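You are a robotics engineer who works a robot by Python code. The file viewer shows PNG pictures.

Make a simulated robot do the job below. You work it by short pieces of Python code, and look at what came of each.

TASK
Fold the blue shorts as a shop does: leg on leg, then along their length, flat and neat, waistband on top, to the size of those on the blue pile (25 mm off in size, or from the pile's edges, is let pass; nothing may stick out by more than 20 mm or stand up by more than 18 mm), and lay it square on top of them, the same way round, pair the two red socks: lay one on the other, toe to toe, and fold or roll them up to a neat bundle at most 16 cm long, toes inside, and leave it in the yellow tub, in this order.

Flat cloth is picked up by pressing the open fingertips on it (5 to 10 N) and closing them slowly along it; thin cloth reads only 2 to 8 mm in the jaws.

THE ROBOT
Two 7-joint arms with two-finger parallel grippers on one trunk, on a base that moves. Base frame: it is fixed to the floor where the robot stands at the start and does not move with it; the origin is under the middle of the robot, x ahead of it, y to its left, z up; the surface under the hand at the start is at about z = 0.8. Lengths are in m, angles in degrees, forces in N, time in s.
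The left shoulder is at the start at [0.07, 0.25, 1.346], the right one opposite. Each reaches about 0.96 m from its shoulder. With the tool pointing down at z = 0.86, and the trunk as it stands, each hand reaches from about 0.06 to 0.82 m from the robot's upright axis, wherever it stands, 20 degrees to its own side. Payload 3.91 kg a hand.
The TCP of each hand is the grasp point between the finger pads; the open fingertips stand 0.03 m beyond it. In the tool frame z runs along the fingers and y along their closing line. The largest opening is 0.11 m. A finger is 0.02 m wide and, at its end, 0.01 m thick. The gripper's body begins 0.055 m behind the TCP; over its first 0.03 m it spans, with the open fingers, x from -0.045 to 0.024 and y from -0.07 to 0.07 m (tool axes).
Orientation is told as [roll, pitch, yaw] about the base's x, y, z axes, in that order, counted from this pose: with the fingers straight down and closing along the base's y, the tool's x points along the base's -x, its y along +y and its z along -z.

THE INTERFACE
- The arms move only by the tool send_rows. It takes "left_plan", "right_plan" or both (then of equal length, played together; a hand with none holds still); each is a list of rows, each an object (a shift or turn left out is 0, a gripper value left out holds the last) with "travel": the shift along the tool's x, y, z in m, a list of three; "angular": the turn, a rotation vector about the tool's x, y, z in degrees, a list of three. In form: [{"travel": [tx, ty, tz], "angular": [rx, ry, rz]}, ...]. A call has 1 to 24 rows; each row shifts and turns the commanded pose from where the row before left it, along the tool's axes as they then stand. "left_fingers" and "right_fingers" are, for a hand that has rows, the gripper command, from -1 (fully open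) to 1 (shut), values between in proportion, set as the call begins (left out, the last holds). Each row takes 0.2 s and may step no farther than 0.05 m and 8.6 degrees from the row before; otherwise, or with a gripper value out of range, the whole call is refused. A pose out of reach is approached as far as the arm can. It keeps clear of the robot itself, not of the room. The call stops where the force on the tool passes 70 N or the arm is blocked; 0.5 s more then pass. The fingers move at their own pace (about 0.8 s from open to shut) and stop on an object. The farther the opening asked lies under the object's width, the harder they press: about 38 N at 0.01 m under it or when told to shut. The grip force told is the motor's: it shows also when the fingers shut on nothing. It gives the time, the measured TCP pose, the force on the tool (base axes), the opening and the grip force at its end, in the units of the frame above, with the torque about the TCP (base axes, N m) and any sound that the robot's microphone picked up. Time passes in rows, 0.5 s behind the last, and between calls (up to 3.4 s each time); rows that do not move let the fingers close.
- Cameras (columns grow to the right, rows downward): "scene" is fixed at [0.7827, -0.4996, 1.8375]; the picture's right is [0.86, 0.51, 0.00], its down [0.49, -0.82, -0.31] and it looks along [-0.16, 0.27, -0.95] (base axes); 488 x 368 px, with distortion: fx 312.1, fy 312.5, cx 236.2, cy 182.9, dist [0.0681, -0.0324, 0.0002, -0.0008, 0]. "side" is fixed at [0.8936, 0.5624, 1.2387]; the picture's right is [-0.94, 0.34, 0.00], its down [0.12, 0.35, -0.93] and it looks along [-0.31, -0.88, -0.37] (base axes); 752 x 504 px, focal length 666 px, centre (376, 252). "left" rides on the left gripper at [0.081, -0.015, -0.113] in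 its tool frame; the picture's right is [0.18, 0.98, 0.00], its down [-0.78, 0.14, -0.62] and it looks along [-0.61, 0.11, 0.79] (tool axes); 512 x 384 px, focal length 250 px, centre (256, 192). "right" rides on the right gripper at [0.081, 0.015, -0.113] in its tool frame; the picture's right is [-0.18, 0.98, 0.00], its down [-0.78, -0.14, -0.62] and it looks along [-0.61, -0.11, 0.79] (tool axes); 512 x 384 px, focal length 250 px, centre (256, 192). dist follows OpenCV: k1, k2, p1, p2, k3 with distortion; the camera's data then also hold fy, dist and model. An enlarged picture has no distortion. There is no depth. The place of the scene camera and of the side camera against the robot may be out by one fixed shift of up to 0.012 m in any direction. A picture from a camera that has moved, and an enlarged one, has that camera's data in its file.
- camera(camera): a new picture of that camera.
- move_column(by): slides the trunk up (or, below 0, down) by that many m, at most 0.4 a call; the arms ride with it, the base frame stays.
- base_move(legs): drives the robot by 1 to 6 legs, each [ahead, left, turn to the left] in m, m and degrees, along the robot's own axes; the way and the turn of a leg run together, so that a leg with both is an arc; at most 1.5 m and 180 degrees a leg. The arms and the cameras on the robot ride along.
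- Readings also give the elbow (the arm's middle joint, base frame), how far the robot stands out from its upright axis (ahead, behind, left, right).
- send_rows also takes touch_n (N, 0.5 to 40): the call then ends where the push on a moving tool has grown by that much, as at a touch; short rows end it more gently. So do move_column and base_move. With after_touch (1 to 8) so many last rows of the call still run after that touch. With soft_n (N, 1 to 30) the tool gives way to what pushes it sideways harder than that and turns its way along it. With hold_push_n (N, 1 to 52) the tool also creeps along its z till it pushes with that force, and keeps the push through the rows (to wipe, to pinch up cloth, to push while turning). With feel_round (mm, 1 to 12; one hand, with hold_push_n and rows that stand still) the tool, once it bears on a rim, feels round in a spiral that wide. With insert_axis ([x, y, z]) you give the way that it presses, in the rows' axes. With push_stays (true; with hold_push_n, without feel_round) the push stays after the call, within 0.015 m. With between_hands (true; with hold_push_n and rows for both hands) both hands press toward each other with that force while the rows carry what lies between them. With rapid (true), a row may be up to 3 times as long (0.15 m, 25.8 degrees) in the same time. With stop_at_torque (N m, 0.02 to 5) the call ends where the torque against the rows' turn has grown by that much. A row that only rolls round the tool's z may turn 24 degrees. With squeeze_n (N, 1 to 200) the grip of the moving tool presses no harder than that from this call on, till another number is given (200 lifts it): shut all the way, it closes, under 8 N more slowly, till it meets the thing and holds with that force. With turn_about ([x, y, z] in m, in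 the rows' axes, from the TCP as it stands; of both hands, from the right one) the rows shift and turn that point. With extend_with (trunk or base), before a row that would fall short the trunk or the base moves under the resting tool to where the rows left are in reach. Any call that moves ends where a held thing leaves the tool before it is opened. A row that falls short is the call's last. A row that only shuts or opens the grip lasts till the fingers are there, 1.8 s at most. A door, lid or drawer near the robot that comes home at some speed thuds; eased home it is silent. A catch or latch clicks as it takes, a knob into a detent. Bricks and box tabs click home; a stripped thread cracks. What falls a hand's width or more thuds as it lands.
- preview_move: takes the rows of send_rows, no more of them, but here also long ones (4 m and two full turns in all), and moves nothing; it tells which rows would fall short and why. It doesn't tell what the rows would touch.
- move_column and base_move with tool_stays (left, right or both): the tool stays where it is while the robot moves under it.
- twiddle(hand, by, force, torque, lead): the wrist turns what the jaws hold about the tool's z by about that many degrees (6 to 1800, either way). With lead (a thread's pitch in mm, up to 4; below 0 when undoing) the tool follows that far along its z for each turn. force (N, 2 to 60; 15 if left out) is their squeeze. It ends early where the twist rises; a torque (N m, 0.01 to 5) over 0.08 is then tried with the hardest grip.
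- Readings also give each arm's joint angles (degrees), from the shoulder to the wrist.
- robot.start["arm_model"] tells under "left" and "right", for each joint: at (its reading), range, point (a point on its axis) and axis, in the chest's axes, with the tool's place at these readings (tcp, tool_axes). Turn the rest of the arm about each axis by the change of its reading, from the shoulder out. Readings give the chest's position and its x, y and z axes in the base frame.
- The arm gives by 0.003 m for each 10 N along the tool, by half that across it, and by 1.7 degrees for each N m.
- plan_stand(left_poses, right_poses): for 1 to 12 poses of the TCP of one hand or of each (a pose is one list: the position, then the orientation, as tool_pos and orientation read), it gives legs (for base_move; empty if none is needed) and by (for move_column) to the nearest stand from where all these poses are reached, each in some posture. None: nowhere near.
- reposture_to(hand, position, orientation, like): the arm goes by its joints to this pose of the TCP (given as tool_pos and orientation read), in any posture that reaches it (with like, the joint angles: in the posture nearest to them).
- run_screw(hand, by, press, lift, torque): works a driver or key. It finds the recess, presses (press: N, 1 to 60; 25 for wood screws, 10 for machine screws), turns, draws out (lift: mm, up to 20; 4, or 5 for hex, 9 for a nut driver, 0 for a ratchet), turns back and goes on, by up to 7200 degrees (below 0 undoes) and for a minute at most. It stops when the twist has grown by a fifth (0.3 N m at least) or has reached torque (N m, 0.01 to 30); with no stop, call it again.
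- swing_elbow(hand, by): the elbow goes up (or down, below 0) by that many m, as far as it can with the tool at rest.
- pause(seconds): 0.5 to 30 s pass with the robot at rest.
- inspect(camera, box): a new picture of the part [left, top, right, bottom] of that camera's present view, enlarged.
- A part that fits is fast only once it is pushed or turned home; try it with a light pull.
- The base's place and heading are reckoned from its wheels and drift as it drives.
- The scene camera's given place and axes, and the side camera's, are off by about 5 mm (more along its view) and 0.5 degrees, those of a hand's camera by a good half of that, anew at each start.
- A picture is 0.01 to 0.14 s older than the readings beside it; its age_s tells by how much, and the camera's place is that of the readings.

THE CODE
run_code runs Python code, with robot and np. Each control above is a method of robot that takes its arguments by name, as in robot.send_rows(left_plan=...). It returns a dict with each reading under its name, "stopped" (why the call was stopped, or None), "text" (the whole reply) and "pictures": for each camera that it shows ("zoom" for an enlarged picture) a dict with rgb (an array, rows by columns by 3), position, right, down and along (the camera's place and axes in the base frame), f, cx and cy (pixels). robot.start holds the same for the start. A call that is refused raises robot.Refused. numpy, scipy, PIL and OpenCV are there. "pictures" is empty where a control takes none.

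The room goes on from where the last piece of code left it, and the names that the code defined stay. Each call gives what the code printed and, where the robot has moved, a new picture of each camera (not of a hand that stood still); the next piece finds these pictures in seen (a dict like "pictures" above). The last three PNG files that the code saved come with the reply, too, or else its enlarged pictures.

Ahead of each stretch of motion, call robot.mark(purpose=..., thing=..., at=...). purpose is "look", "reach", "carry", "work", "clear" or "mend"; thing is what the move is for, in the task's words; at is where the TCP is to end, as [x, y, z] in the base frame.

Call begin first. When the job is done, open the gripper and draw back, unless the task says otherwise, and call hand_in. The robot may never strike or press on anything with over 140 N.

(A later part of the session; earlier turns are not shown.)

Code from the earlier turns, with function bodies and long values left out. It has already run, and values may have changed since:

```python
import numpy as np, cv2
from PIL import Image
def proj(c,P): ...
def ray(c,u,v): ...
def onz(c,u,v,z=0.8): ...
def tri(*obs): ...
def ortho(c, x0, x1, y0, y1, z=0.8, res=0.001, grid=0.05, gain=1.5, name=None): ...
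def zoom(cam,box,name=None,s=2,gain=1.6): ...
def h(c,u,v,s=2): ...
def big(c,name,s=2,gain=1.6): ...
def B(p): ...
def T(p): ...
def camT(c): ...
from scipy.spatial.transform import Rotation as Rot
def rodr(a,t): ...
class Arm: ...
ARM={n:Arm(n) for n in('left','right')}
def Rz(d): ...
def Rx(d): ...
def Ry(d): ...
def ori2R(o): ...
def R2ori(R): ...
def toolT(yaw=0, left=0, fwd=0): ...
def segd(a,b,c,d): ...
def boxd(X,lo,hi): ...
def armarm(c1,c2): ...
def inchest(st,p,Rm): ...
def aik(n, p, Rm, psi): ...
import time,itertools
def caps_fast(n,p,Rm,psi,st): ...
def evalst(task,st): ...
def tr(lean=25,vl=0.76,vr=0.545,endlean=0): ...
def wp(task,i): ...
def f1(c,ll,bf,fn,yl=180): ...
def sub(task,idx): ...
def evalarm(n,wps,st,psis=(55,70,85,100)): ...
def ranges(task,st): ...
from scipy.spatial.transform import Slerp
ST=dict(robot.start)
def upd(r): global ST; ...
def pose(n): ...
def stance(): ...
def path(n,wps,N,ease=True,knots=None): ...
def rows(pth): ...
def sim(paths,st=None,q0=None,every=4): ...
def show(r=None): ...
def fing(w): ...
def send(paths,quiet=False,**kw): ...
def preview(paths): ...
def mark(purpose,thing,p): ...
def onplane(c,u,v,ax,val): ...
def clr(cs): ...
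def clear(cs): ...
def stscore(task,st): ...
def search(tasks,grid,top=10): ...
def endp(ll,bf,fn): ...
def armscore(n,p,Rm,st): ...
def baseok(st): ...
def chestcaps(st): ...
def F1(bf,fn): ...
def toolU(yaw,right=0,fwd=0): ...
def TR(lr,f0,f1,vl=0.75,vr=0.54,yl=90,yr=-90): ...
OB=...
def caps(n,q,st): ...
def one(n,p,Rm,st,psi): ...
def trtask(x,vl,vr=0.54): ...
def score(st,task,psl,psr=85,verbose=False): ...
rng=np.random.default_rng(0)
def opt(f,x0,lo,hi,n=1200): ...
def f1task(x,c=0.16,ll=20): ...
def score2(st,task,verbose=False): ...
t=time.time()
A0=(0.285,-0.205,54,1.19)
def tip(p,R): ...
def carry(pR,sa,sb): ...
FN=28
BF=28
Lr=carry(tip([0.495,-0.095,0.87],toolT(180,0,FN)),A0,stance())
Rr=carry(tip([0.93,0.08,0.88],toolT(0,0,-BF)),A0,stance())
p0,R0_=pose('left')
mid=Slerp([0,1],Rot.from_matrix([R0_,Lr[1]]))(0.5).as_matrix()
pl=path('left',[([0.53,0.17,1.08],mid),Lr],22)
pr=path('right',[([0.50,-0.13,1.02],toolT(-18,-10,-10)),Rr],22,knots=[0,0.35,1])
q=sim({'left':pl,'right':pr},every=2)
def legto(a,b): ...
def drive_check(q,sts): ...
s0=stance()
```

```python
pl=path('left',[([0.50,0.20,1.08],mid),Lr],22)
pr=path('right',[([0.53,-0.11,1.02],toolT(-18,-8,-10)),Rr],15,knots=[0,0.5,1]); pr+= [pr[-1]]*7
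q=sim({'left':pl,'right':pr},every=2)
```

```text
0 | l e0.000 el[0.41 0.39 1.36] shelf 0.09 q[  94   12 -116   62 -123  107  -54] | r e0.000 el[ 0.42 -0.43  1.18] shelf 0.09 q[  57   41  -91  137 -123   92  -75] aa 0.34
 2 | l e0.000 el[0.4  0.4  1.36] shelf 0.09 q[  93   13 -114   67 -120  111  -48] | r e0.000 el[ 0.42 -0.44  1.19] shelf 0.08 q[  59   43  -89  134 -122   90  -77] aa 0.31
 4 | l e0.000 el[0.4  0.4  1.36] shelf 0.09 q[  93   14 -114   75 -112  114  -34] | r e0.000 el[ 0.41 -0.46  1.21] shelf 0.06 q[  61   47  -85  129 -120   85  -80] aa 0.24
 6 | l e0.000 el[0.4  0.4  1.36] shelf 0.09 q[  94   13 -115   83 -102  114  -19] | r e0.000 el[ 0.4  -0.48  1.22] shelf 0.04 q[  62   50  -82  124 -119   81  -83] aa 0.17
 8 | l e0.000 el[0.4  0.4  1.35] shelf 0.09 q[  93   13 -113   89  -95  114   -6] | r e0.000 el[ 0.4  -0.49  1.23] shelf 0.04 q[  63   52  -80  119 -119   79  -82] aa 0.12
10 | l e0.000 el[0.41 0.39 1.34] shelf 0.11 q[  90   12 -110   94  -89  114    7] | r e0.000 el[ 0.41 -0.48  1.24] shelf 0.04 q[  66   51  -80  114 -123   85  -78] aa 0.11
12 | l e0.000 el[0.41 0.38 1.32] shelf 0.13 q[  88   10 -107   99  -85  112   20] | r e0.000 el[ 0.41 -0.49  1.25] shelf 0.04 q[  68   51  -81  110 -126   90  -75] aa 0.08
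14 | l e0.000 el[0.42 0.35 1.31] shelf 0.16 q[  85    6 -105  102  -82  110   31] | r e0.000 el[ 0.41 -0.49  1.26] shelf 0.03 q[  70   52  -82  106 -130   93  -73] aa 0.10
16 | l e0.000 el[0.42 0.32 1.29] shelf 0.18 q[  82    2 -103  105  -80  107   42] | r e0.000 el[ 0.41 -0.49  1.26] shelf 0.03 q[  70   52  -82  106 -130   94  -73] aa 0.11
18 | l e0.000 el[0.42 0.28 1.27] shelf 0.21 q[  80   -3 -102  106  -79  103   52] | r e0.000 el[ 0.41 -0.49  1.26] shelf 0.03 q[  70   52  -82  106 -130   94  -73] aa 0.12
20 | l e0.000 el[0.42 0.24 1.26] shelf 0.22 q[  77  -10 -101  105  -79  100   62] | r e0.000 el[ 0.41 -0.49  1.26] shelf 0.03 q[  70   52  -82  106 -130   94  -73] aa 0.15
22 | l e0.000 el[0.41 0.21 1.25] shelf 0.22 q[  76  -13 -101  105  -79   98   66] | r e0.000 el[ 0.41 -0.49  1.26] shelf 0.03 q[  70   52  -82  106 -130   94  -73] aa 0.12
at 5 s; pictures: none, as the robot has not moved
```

```python
mark('reach','blue shorts',Lr[0])
r=send({'left':pl,'right':pr},left_fingers=fing(0.05),right_fingers=fing(0.05))
q={n:np.radians(ST[n+'_joint angles']) for n in ARM}
s0=stance(); drive_check(q,[s0,(A0[0],A0[1],A0[2],s0[3])]); print(ST['stands out'],legto(s0,A0))
```

```text
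t 10.5 stance [ 0.005 -0.002  9.8    1.35 ]
left [ 0.2421 -0.0756  1.048 ] ori [ -0.4 -28.4 135.6] F [0.1, -0.2, 0.1] w 0.0499 g 0.0 elbow [0.421 0.198 1.316] [85.9, -15.7, -108.0, 105.2, -72.6, 86.8, 64.2]
right [ 0.6548 -0.2358  1.062 ] ori [ -0.2 -28.4 -44.3] F [0.1, 0.5, -0.1] w 0.0506 g 0.0 elbow [ 0.406 -0.492  1.264] [70.2, 52.3, -82.3, 106.5, -130.9, 94.9, -71.9]
[ 0.01 -0.    9.8   1.35] True [('left', array([0.42, 0.2 , 1.32]), np.float64(0.222), 'B2'), ('right', array([ 0.41, -0.49,  1.27]), np.float64(0.032), 'Rshelf')]
[ 0.08 -0.05 20.85  1.35] True [('left', array([0.45, 0.22, 1.32]), np.float64(0.266), 'B2'), ('right', array([ 0.56, -0.46,  1.27]), np.float64(0.067), 'Rshelf')]
[ 0.15 -0.1  31.9   1.35] True [('left', array([0.46, 0.24, 1.32]), np.float64(0.252), 'B2'), ('right', array([ 0.7 , -0.41,  1.27]), np.float64(0.117), 'Rshelf')]
[ 0.22 -0.15 42.95  1.35] True [('left', array([0.45, 0.24, 1.32]), np.float64(0.25), 'B2'), ('right', array([ 0.82, -0.35,  1.27]), np.float64(0.177), 'wall')]
[ 0.28 -0.2  54.    1.35] True [('left', array([0.44, 0.23, 1.32]), np.float64(0.261), 'B2'), ('right', array([ 0.92, -0.28,  1.27]), np.float64(0.095), 'wall')]
[0.65, 0.29, 0.32, 0.64] [0.13311872969237273, -0.32849413764920304, 44.2]
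at 11 s; pictures: scene, right, left, side
```

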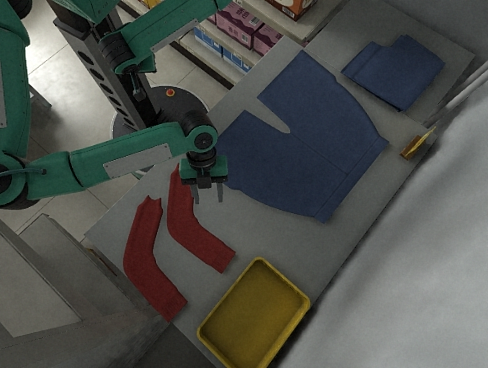

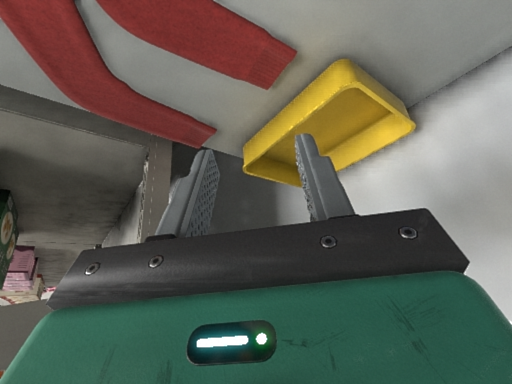

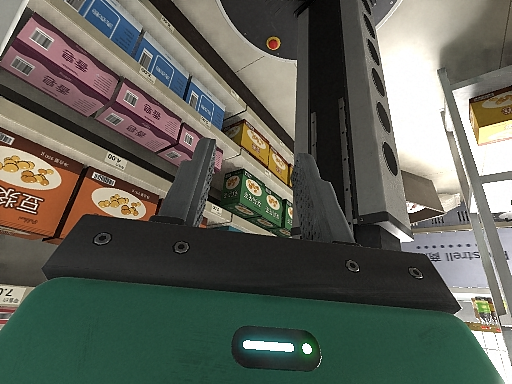

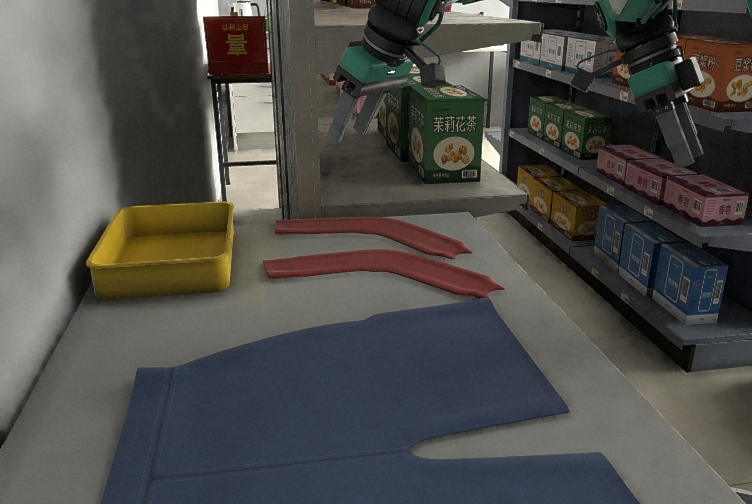

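```python
CAL=[(dict(seen),dict(ST))]
def drive(sts,**kw):
    a=stance(); a=(T([*ST['robot x, y, heading'][:2],0])[0],T([*ST['robot x, y, heading'][:2],0])[1],a[2]); legs=[]
    for b in sts: legs.append(legto(a,b)); a=b
    print('legs',np.round(legs,3).tolist())
    r=upd(robot.base_move(legs=legs,**kw)); show(r); return r
mark('reach','blue shorts',[0.508,-0.095,1.05])
r=drive([(A0[0]-0.003,A0[1]-0.003,A0[2])])
print(r['text'][:300])
```

```text
legs [[0.135, -0.334, 44.2]]
t 13.4 stance [ 0.289 -0.207 53.9    1.35 ]
left [ 0.5097 -0.0955  1.0478] ori [ -0.4 -28.5 179.8] F [0.2, 0.2, 0.1] w 0.0499 g 0.1 elbow [0.447 0.225 1.316] [85.8, -15.7, -108.0, 105.1, -72.6, 86.8, 64.1]
right [0.9181 0.077  1.0611] ori [ -0.3 -28.3  -0.2] F [0.2, 0.3, 0.2] w 0.0506 g 0.2 elbow [ 0.916 -0.281  1.264] [70.2, 52.3, -82.3, 106.5, -130.9, 94.8, -72.0]
time: 13.4
left_tool_pos: [0.486, -0.1809, 1.0478]
left_orientation: [-0.4, -28.5, 170.0]
left_contact_force: [0.2, 0.2, 0.1]
left_ft_torque: [-0.03, 0.03, 0.02]
left_grip_width: 0.0499
left_gripper_force: 0.1
left_joint angles: [85.8, -15.7, -108.0, 105.1, -72.6, 86.8, 64.1]
left_elbow: [0.4788, 0.
at 13 s; pictures: scene, right, left, side
```

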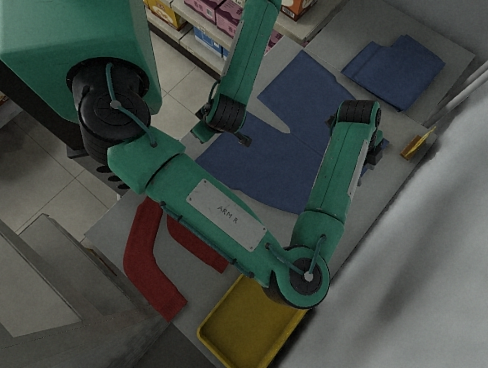

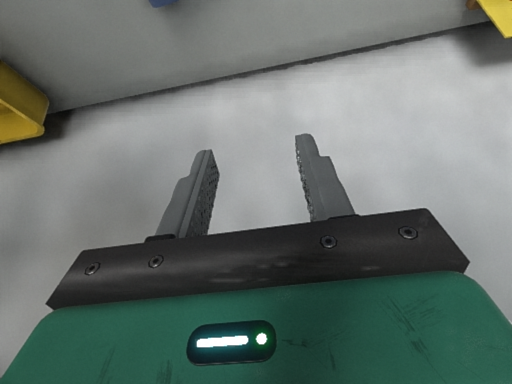

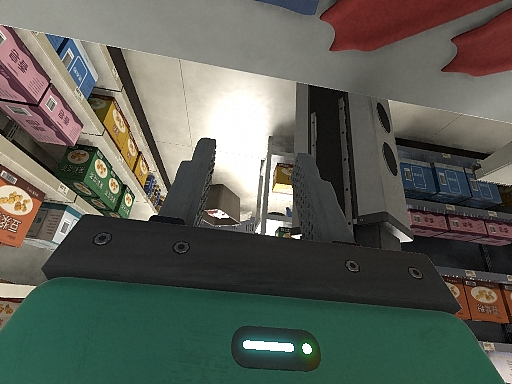

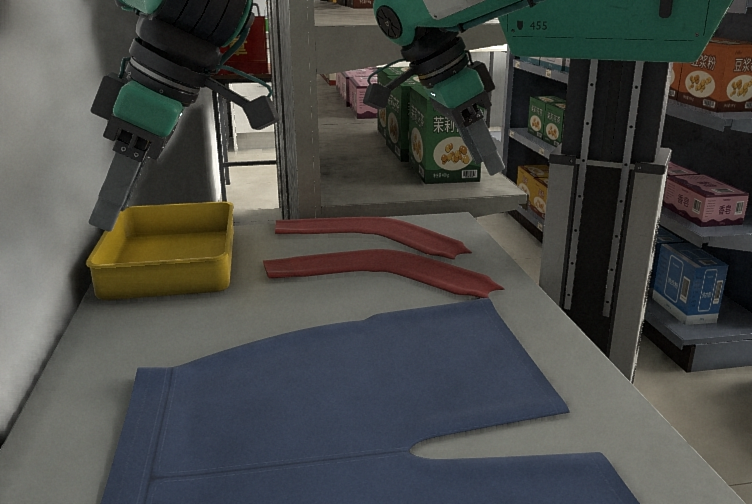

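```python
CAL.append((dict(seen),dict(ST)))
mark('reach','blue shorts',[0.51,-0.095,0.89])
r=upd(robot.move_column(by=-0.16)); show(r)
```

```text
t 15.8 stance [ 0.287 -0.208 53.9    1.19 ]
left [ 0.5091 -0.0949  0.8887] ori [ -0.4 -28.4 179.8] F [0.1, 0.0, 0.2] w 0.0499 g 0.1 elbow [0.446 0.225 1.157] [86.0, -15.7, -107.9, 105.1, -72.5, 86.9, 64.0]
right [0.9172 0.0769 0.9025] ori [ -0.2 -28.4  -0.2] F [0.2, 0.3, -0.1] w 0.0506 g 0.1 elbow [ 0.917 -0.281  1.105] [70.4, 52.3, -82.4, 106.4, -130.9, 94.8, -72.0]
at 16 s; pictures: scene, right, left, side
```

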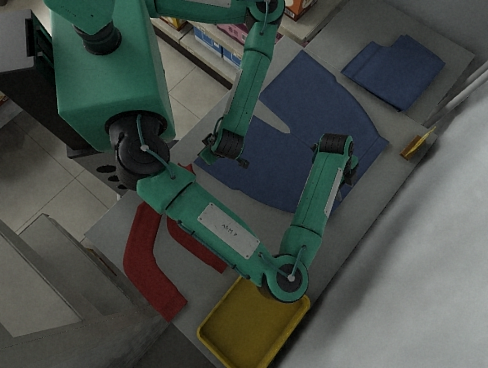

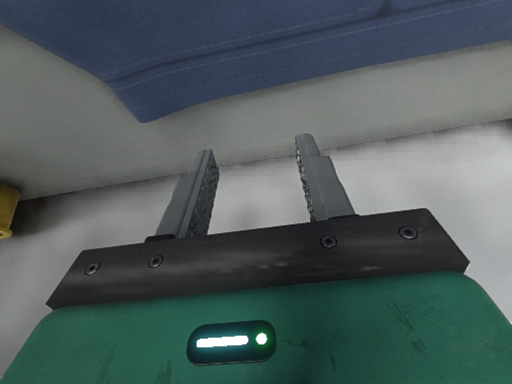

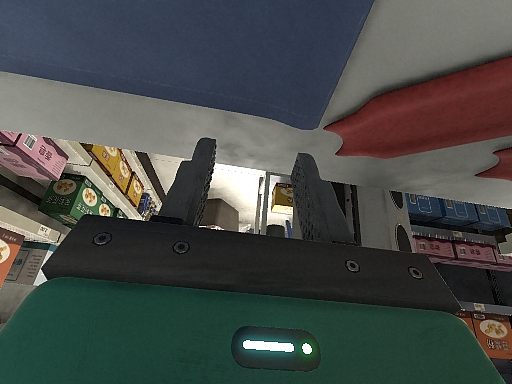

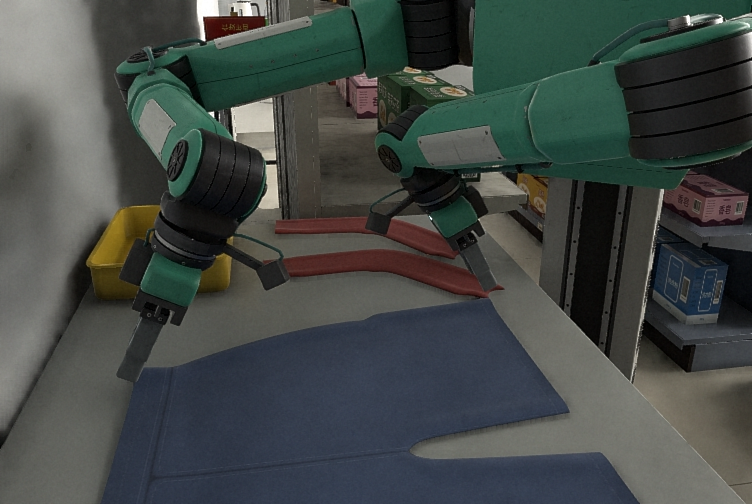

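```python
CAL.append((dict(seen),dict(ST)))
Lb,Rb=camT(seen['left']),camT(seen['right']); La,Ra=camT(CAL[1][0]['left']),camT(CAL[1][0]['right'])
z1=zoom('left',[250,70,390,175],'z1.png'); z2=zoom('right',[70,50,210,155],'z2.png')
def crop(c,box,name,s=8,gain=1.6):
    im=c['rgb'][box[1]:box[3],box[0]:box[2]]
    Image.fromarray(np.clip(cv2.resize(im,None,fx=s,fy=s,interpolation=cv2.INTER_CUBIC).astype(float)*gain,0,255).astype(np.uint8)).save(name)
a=np.concatenate([La['rgb'][0:60,280:360],Ra['rgb'][0:60,130:210]],1)
Image.fromarray(np.clip(cv2.resize(a,None,fx=6,fy=6,interpolation=cv2.INTER_CUBIC).astype(float)*1.6,0,255).astype(np.uint8)).save('a.png')
print('hem',tri((La,313,15),(Lb,318,128)),onz(Lb,318,128,0.803))
print('waist',tri((Ra,155,8),(Rb,141,123)),onz(Rb,141,123,0.803))
print('sock tip',tri((La,329,50),(Lb,336,155)),tri((La,321,18),(Lb,324,128)))
```

```text
hem (array([ 0.4644, -0.147 ,  0.8058]), [0.001705198850411129, 0.001705198850411098]) [ 0.4618 -0.1498  0.803 ]
waist (array([ 0.9473, -0.0217,  0.8131]), [0.00043132635276489314, 0.0004313263527648766]) [ 0.9581 -0.029   0.803 ]
sock tip (array([ 0.4266, -0.1816,  0.8036]), [0.0010427239347782487, 0.001042723934778119]) (array([ 0.4585, -0.1569,  0.799 ]), [9.665951118652181e-05, 9.665951118663588e-05])
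at 16 s; pictures: z1.png, z2.png, a.png
```

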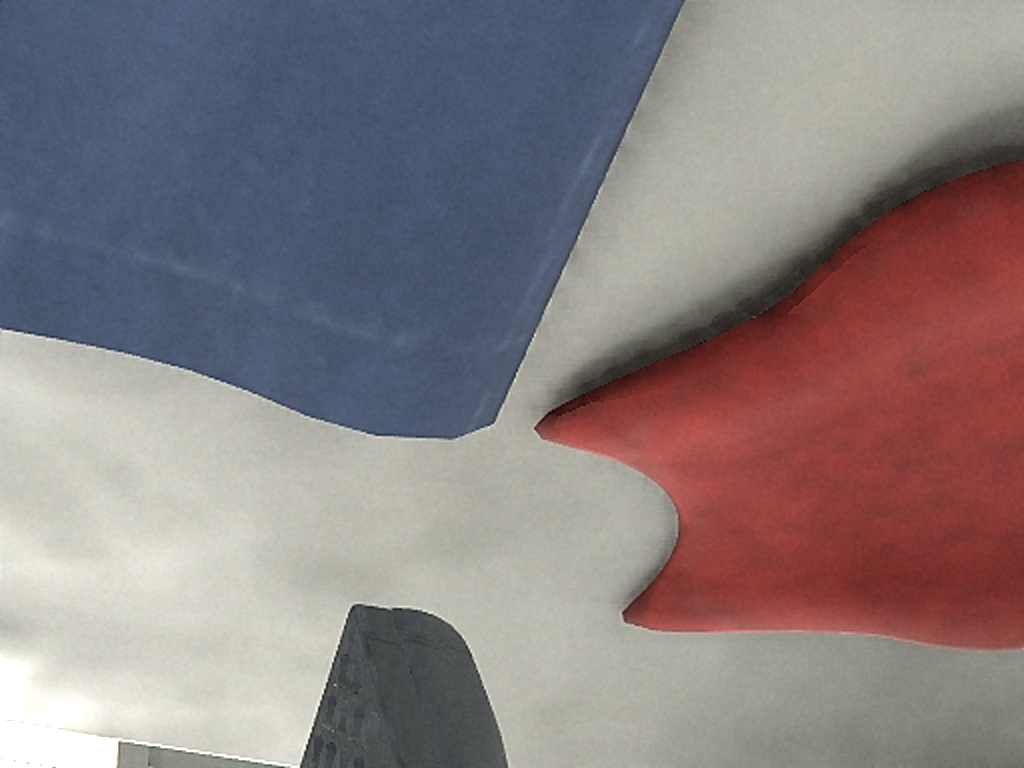

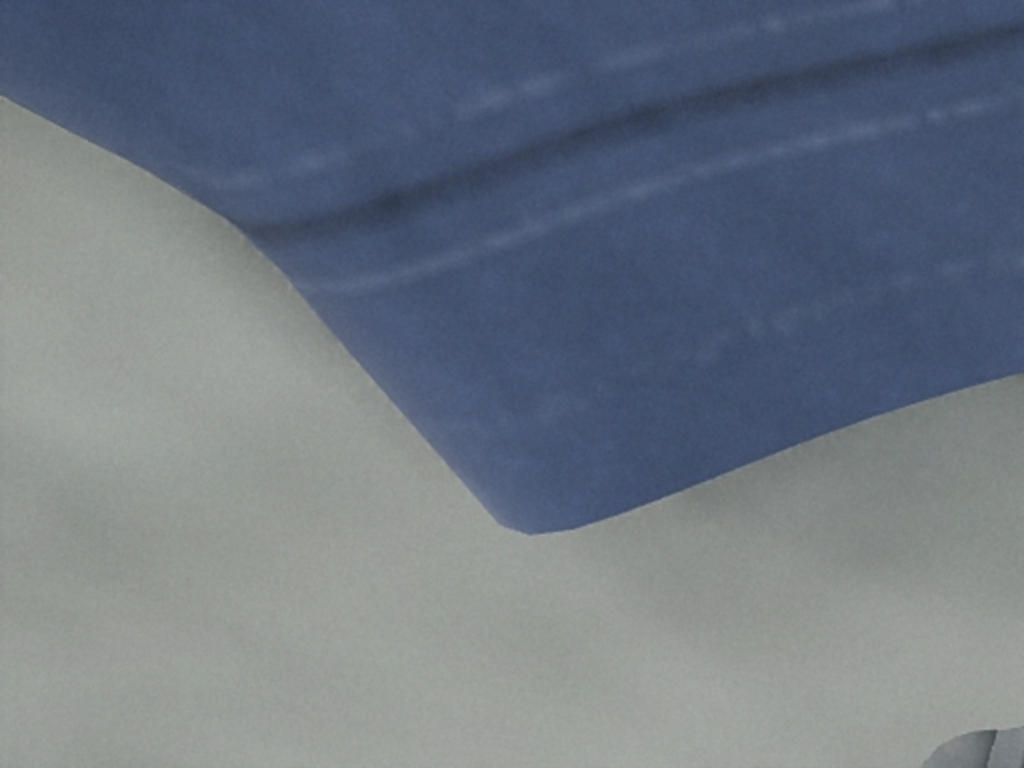

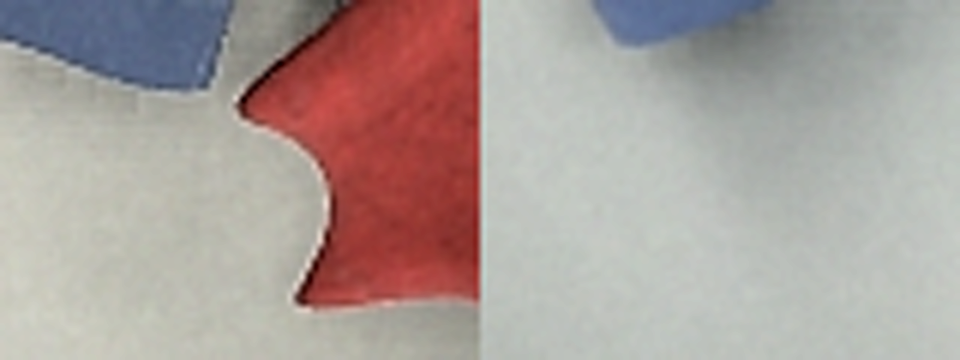

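```python
a=ortho(Lb,0.42,0.60,-0.24,-0.04,z=0.804,res=0.0004,grid=0.02)
b=ortho(Rb,0.82,1.0,-0.10,0.10,z=0.811,res=0.0004,grid=0.02)
Image.fromarray(np.concatenate([a,b],1)).save('a.png')
z3=zoom('side',[100,330,220,420],'z3.png',s=1.5); z4=zoom('side',[430,270,550,360],'z4.png',s=1.5)
```

```text
Traceback (most recent call last):
  File "code34", line 4, in <module>
    Image.fromarray(np.concatenate([a,b],1)).save('a.png')
                    ~~~~~~~~~~~~~~^^^^^^^^^
ValueError: all the input array dimensions except for the concatenation axis must match exactly, but along dimension 0, the array at index 0 has size 450 and the array at index 1 has size 451
at 16 s; pictures: none, as the robot has not moved
```

```python
def side_by_side(ims,name):
    H=min(i.shape[0] for i in ims); Image.fromarray(np.concatenate([i[:H] for i in ims],1)).save(name)
side_by_side([a,b],'a.png')
z3=zoom('side',[100,330,220,420],'z3.png',s=1.2); z4=zoom('side',[430,270,550,360],'z4.png',s=1.2)
```

```text
at 16 s; pictures: a.png, z3.png, z4.png
```

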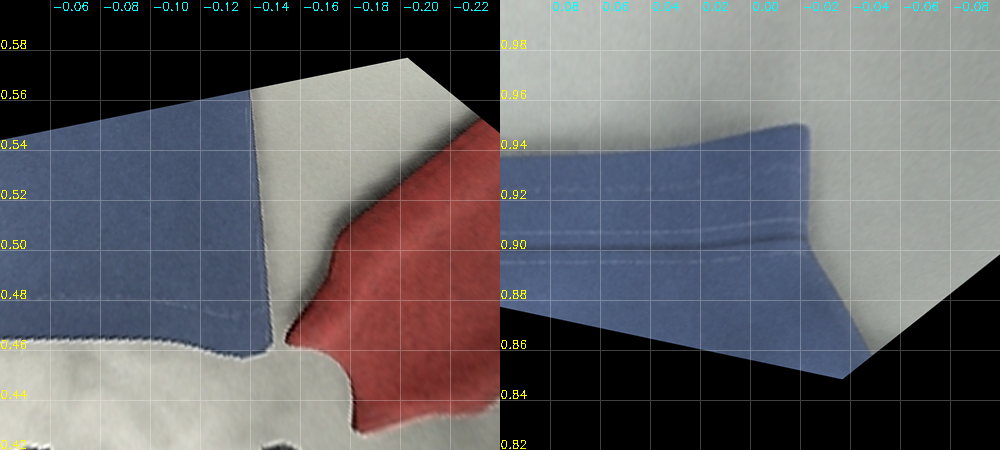

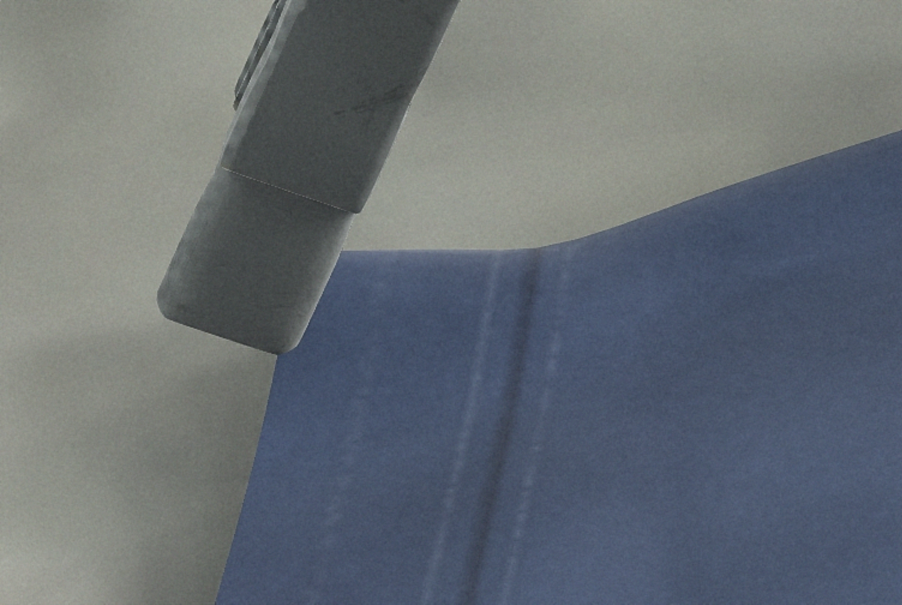

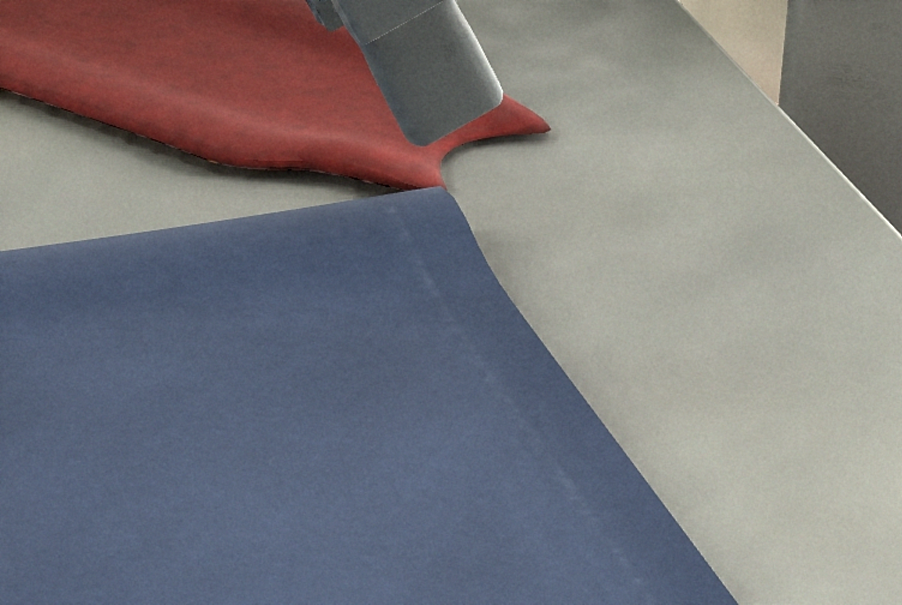

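```python
def tipof(n):
    p,R=pose(n); return p+0.03*R[:,2]
def still(n,k): return [pose(n)]*(k+1)
RL=toolT(180,0,FN);RR=toolT(0,0,-BF)
gl=tip([0.497+0.006,-0.124,0.817],RL); gr=tip([0.928-0.006,-0.002,0.817],RR)
pl=path('left',[tip([0.503,-0.121,0.835],RL),gl],7); pr=path('right',[tip([0.924,0.002,0.84],RR),gr],7)
mark('reach','blue shorts',gl[0])
r=send({'left':pl,'right':pr})
r=send({n:still(n,8) for n in ARM},hold_push_n=7)
print(tipof('left'),tipof('right')); print(r['text'][:200])
```

```text
t 17.7 stance [ 0.287 -0.208 53.9    1.19 ]
left [ 0.5165 -0.1245  0.8428] ori [   0.   -28.2 -179.9] F [0.3, 0.0, 0.0] w 0.0499 g 0.0 elbow [0.454 0.2   1.107] [78.2, -19.0, -110.6, 99.9, -78.3, 87.1, 64.9]
right [ 0.9084 -0.0023  0.8432] ori [  0.2 -28.   -0.3] F [-0.1, 0.1, 0.1] w 0.0506 g 0.0 elbow [ 0.912 -0.352  1.097] [62.9, 61.6, -85.4, 114.6, -136.6, 87.8, -67.8]
t 19.9 stance [ 0.286 -0.208 53.9    1.19 ]
left [ 0.5112 -0.1247  0.8317] ori [  -0.4  -28.1 -179.8] F [1.7, 0.1, 6.6] w 0.0499 g 0.1 elbow [0.454 0.199 1.102] [77.5, -19.0, -112.0, 99.9, -79.3, 86.3, 65.1]
right [ 0.915  -0.0024  0.8303] ori [  0.5 -28.1  -0.3] F [-1.3, 0.1, 5.2] w 0.0495 g 0.0 elbow [ 0.911 -0.352  1.093] [61.9, 61.5, -85.8, 112.8, -137.7, 85.7, -68.2]
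[ 0.4971 -0.1246  0.8052] [ 0.9291 -0.0022  0.8038]
time: 19.9
left_tool_pos: [0.4825, -0.2099, 0.8317]
left_orientation: [-0.4, -28.1, 170.4]
left_contact_force: [1.7, 0.1, 6.6]
left_mean force: [1.03, 0.05, 2.88]
left_ft_torque: [0.16, -0.04, -0.03]
at 20 s; pictures: scene, right, left, side
```

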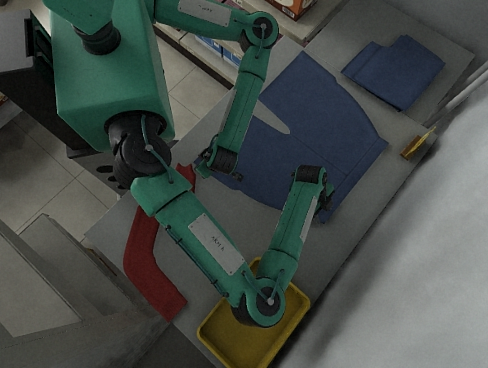

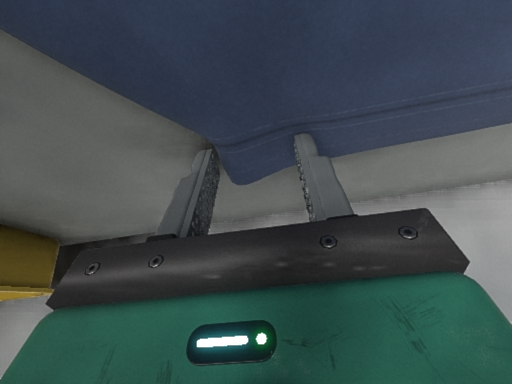

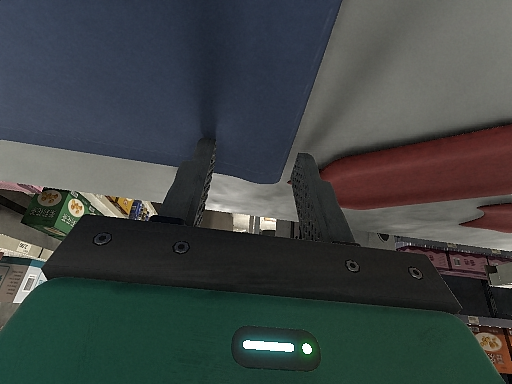

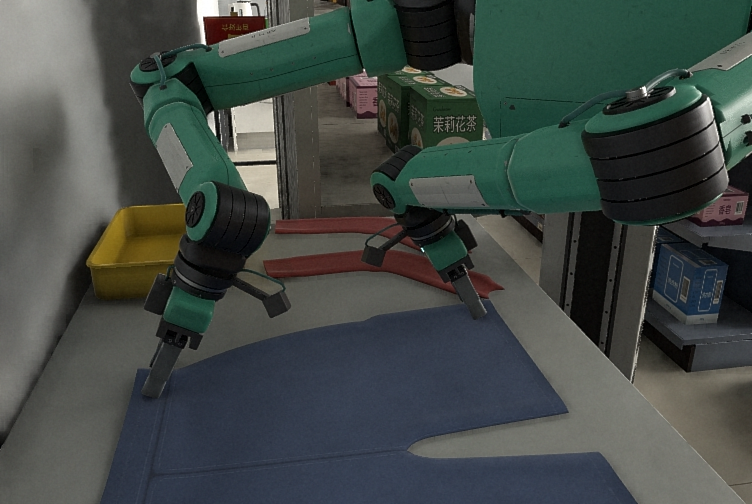

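```python
def shift(n,d,k,extra=0):
    p,R=pose(n); d=np.array(d,float); o=[(p+d*i/k,R) for i in range(k+1)]; return o+[o[-1]]*extra
mark('work','blue shorts',pose('left')[0]+[0,0.015,0])
r=send({n:shift(n,[0,0.015,0],7,4) for n in ARM},hold_push_n=7,squeeze_n=7.5,left_fingers=1,right_fingers=1)
print(tipof('left'),tipof('right'))
z1=zoom('left',[186,90,326,215],'z1.png',1.6); z2=zoom('right',[186,90,326,215],'z2.png',1.6)
```

```text
t 22.8 stance [ 0.286 -0.208 54.     1.19 ]
left [ 0.5099 -0.1098  0.8319] ori [ -0.3 -28.1 179.9] F [0.6, 1.4, 8.7] w 0.0132 g 7.6 elbow [0.448 0.211 1.105] [78.1, -17.2, -112.0, 100.7, -79.5, 86.3, 63.8]
right [0.9155 0.0136 0.8304] ori [  0.5 -28.   -0.1] F [-1.6, 2.2, 6.8] w 0.0092 g 11.0 elbow [ 0.912 -0.338  1.089] [62.3, 59.4, -85.4, 110.9, -137.3, 86.1, -68.8]
[ 0.4958 -0.1096  0.8054] [0.9296 0.0139 0.8039]
at 23 s; pictures: scene, right, left, side, z1.png, z2.png
```

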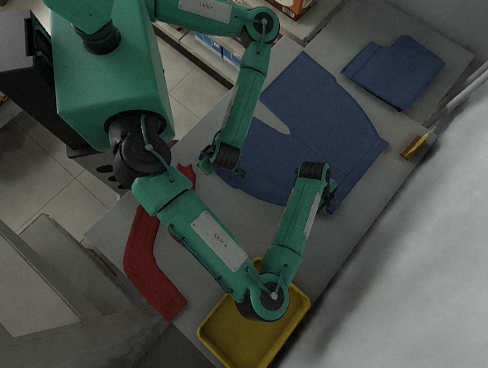

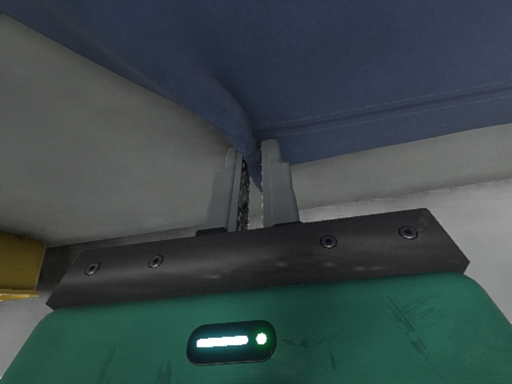

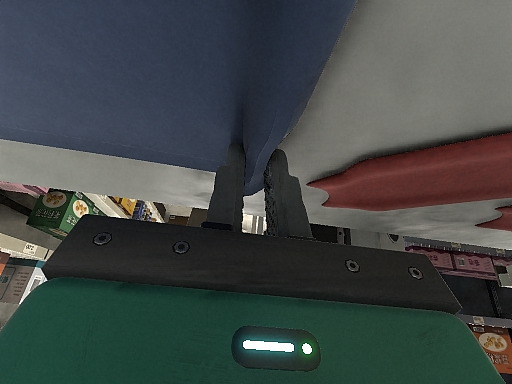

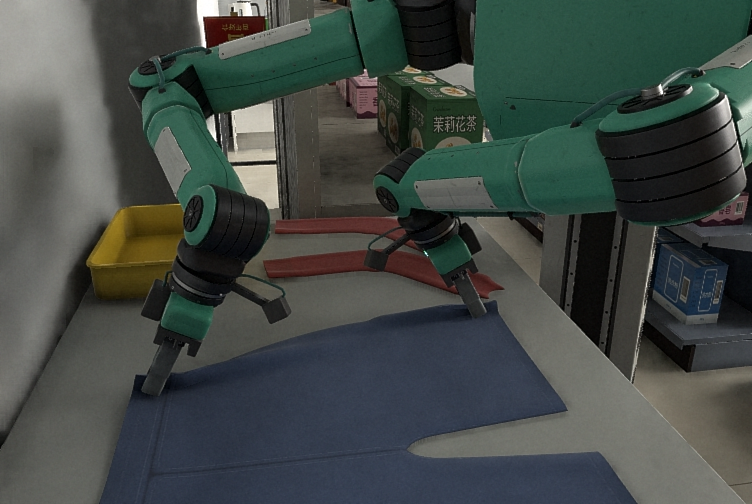

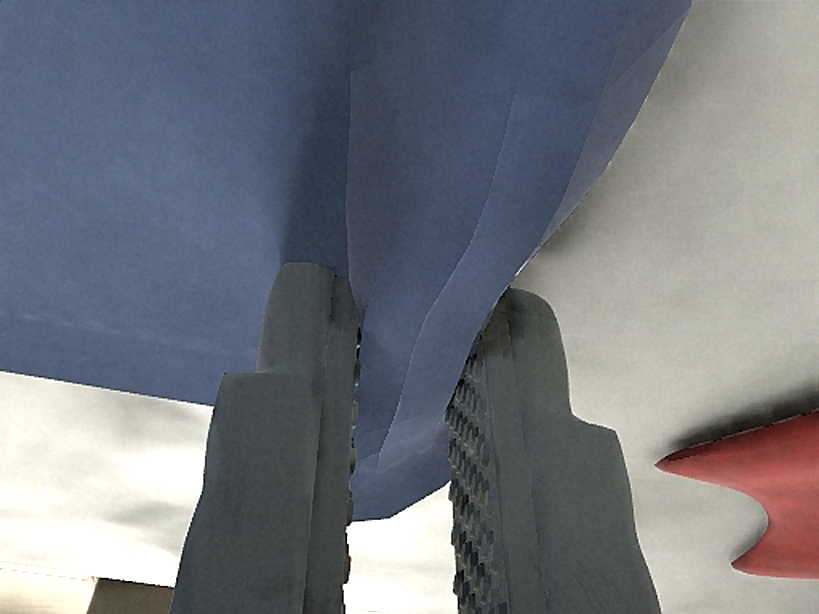

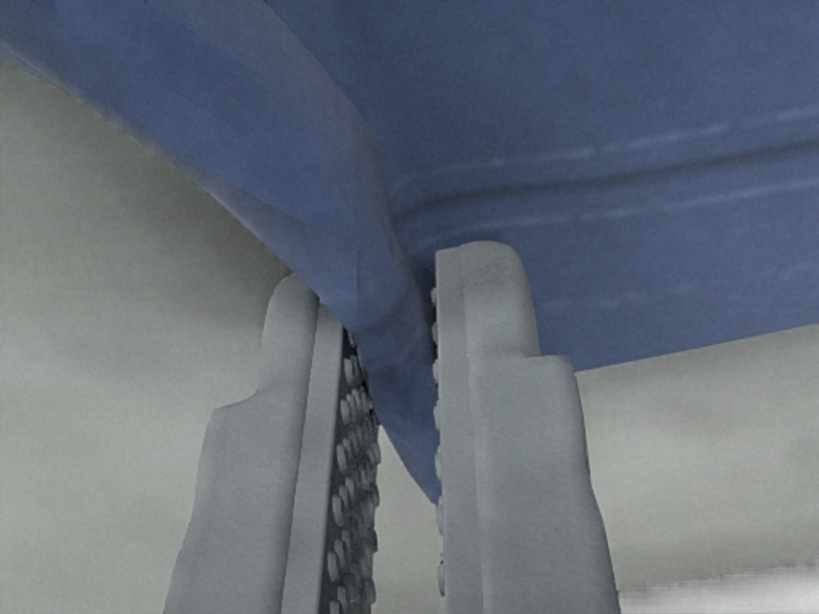

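```python
r=send({n:still(n,2) for n in ARM},hold_push_n=5,squeeze_n=30,left_fingers=1,right_fingers=1)
if 0.0015<ST['left_grip_width']<0.012 and 0.0015<ST['right_grip_width']<0.012:
    pl=path('left',[tip([0.497,-0.10,0.86],RL),tip([0.497,-0.05,0.93],RL)],10)
    pr=path('right',[tip([0.928,0.02,0.84],RR),tip([0.928,0.05,0.875],RR)],10)
    mark('work','blue shorts',pl[-1][0])
    r=send({'left':pl,'right':pr})
```

```text
t 23.8 stance [ 0.286 -0.208 53.9    1.19 ]
left [ 0.5102 -0.1098  0.8324] ori [  0.  -28.1 180. ] F [1.3, 0.3, 5.0] w 0.011 g 22.0 elbow [0.447 0.211 1.105] [78.1, -17.1, -111.9, 100.8, -79.4, 86.2, 63.8]
right [0.9152 0.0134 0.8307] ori [  0.3 -27.9  -0.2] F [-0.8, 1.2, 4.6] w 0.0077 g 30.0 elbow [ 0.912 -0.338  1.089] [62.4, 59.3, -85.3, 110.9, -137.1, 86.5, -68.8]
t 26.2 stance [ 0.287 -0.208 53.9    1.19 ]
left [ 0.511  -0.0503  0.9546] ori [  0.  -28.1 180. ] F [0.8, 0.4, -0.4] w 0.0035 g 28.0 elbow [0.415 0.267 1.179] [88.9, -8.3, -99.4, 108.8, -69.2, 94.5, 62.6]
right [0.9142 0.0495 0.8984] ori [ -0.3 -28.    0. ] F [-1.1, 0.6, -0.5] w 0.0077 g 28.9 elbow [ 0.917 -0.308  1.105] [68.6, 56.0, -81.8, 110.4, -131.2, 94.3, -71.7]
at 26 s; pictures: scene, right, left, side
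```

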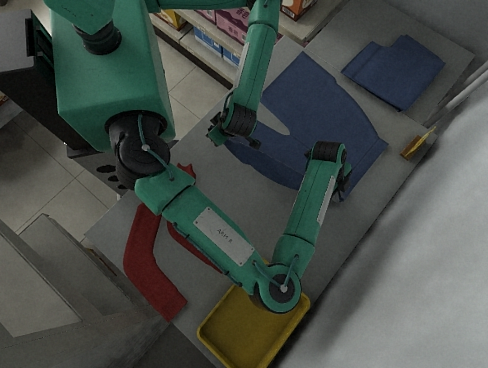

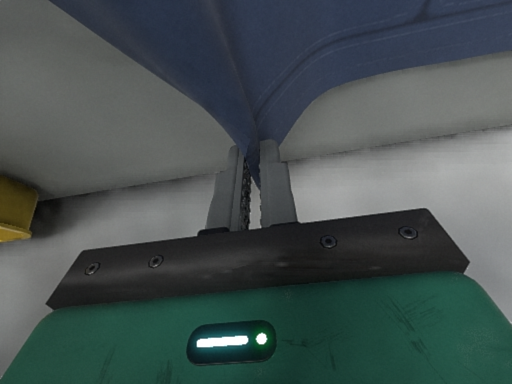

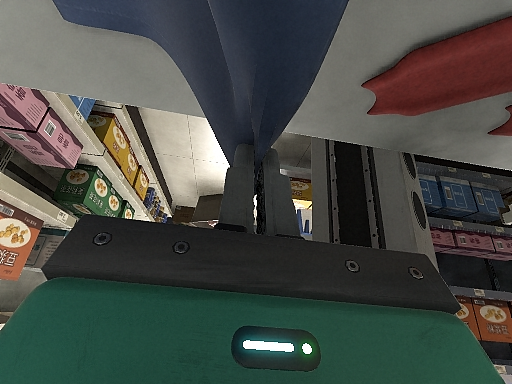

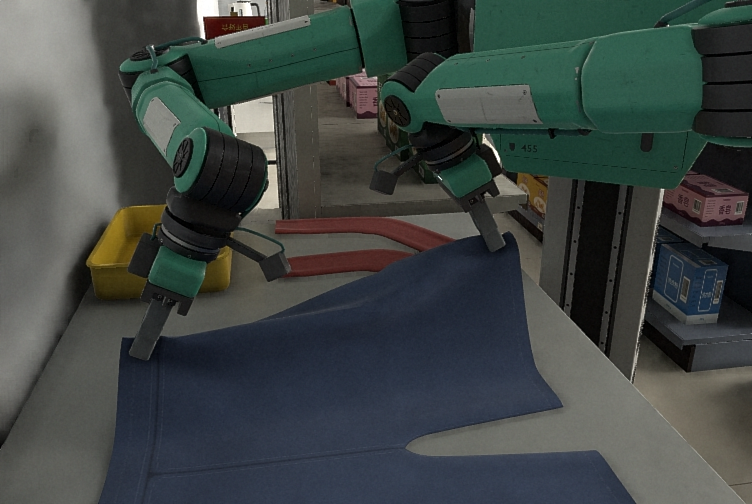

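```python
z1=zoom('left',[186,90,326,215],'z1.png',1.4,2.2); z2=zoom('side',[440,190,560,280],'z2.png',1.2,2)
ortho(camT(seen['scene']),0.35,1.05,-0.25,0.6,z=0.803,res=0.001,name='o.png');
```

```text
at 27 s; pictures: z1.png, z2.png, o.png
```

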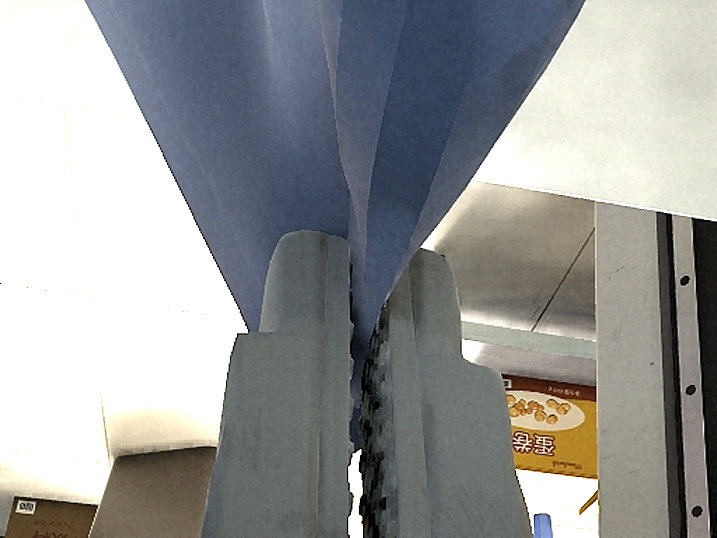

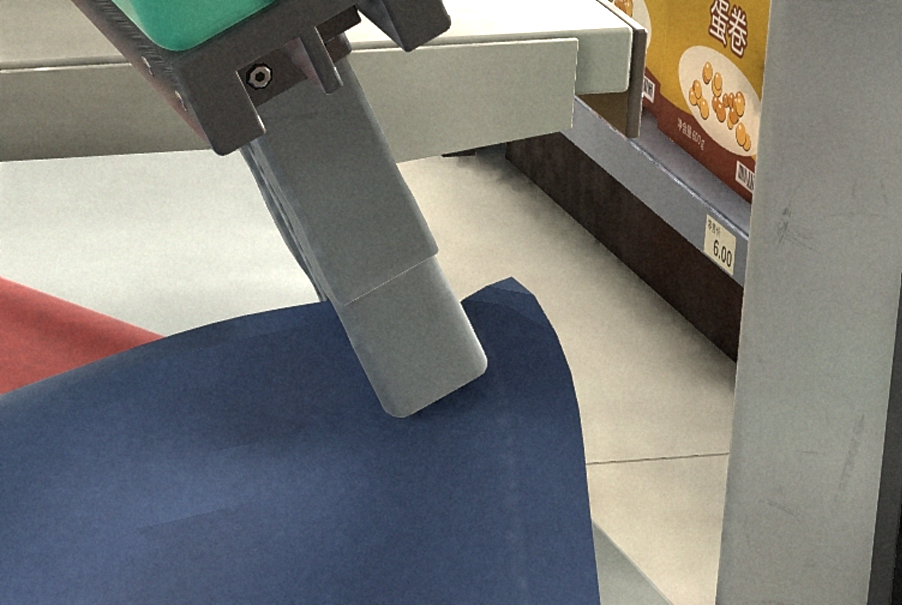

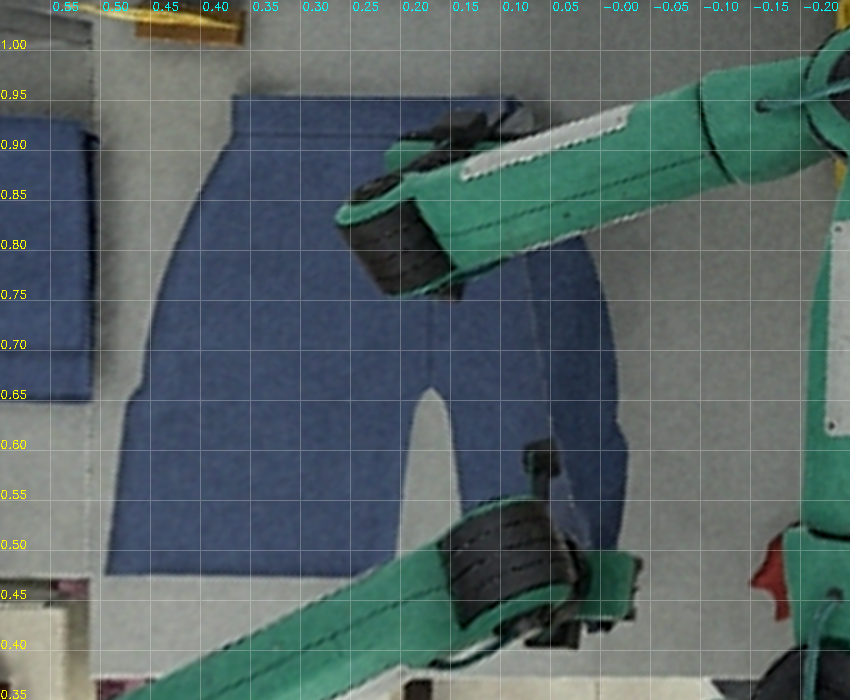

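```python
def arcs(llL,llR):
    Lw=[tip([0.499,0.05,1.015],toolT(180,0,FN)),tip([0.499,0.13,1.045],toolT(180,3,FN))]
    Rw=[tip([0.931,0.095,0.908],toolT(0,3,-BF)),tip([0.931,0.13,0.922],toolT(0,8,-BF))]
    L2=[tip([0.499,0.31,1.005],toolT(180,llL*.6,FN)),tip([0.499,0.41,0.905],toolT(180,llL,FN)),tip([0.499,0.462,0.83],toolT(180,llL,FN)),tip([0.499,0.49,0.835],toolT(180,llL*.5,FN))]
    R2=[tip([0.931,0.245,0.905],toolT(0,llR*.6,-BF)),tip([0.931,0.29,0.865],toolT(0,llR,-BF)),tip([0.931,0.317,0.828],toolT(0,llR,-BF)),tip([0.931,0.365,0.835],toolT(0,llR*.7,-BF))]
    return Lw,Rw,L2,R2
for dv,llL,llR in ((0.05,12,25),(0.07,12,30),(0.07,20,30)):
    Lw,Rw,L2,R2=arcs(llL,llR); s=stance(); st=(s[0],s[1]+dv,s[2],s[3]); print('dv',dv,llL,llR,baseok(st))
    for i in range(4):
        o=''
        for psi in (80,100,120):
            a=one('left',*L2[i],st,psi); o+=' | none' if a is None else ' | %d m%.0f %.3f %s'%(psi,a[0],*a[1])
        b=one('right',*R2[i],st,90); print(i,o,'  R',None if b is None else (np.round(np.degrees(b[3])),round(b[1][0],3),b[1][1]))
```

```text
dv 0.05 12 25 True
0  | none | 100 m7 0.072 B1 | 120 m20 0.112 goods   R (array([  82.,   29.,  -91.,   76., -121.,  102.,  -84.]), np.float64(0.105), 'sign')
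1  | none | 100 m10 0.034 B1 | 120 m21 0.045 B1   R (array([  79.,   15.,  -92.,   53., -124.,  103.,  -95.]), np.float64(0.083), 'sign')
2  | 80 m2 0.039 B1 | 100 m13 0.021 B1 | 120 m23 0.018 B1   R (array([  76.,    8.,  -93.,   38., -125.,   98.,  -99.]), np.float64(0.079), 'sign')
3  | 80 m3 0.030 B1 | 100 m13 0.014 B1 | 120 m23 0.013 B1   R (array([  77.,    1.,  -93.,   27., -124.,   90., -101.]), np.float64(0.08), 'sign')
dv 0.07 12 30 True
0  | none | 100 m8 0.059 B1 | 120 m21 0.096 goods   R (array([  81.,   31.,  -91.,   78., -121.,  105.,  -85.]), np.float64(0.102), 'sign')
1  | none | 100 m10 0.022 B1 | 120 m22 0.037 B1   R (array([  78.,   16.,  -92.,   54., -124.,  108.,  -97.]), np.float64(0.082), 'sign')
2  | 80 m2 0.029 B1 | 100 m13 0.008 B1 | 120 m23 0.009 B1   R (array([  75.,    8.,  -93.,   40., -126.,  102., -101.]), np.float64(0.078), 'sign')
3  | 80 m3 0.023 B1 | 100 m13 0.004 B1 | 120 m24 0.004 B1   R (array([  77.,    4.,  -93.,   32., -124.,   94., -100.]), np.float64(0.08), 'sign')
dv 0.07 20 30 True
0  | none | 100 m9 0.057 B1 | 120 m21 0.093 goods   R (array([  81.,   31.,  -91.,   78., -121.,  105.,  -85.]), np.float64(0.102), 'sign')
1  | none | 100 m9 0.012 B1 | 120 m20 0.021 B1   R (array([  78.,   16.,  -92.,   54., -124.,  108.,  -97.]), np.float64(0.082), 'sign')
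2  | none | 100 m11 0.002 B1 | 120 m20 -0.003 B1   R (array([  75.,    8.,  -93.,   40., -126.,  102., -101.]), np.float64(0.078), 'sign')
3  | 80 m2 0.019 B1 | 100 m13 -0.001 B1 | 120 m23 -0.003 B1   R (array([  77.,    4.,  -93.,   32., -124.,   94., -100.]), np.float64(0.08), 'sign')
at 27 s; pictures: none, as the robot has not moved
```

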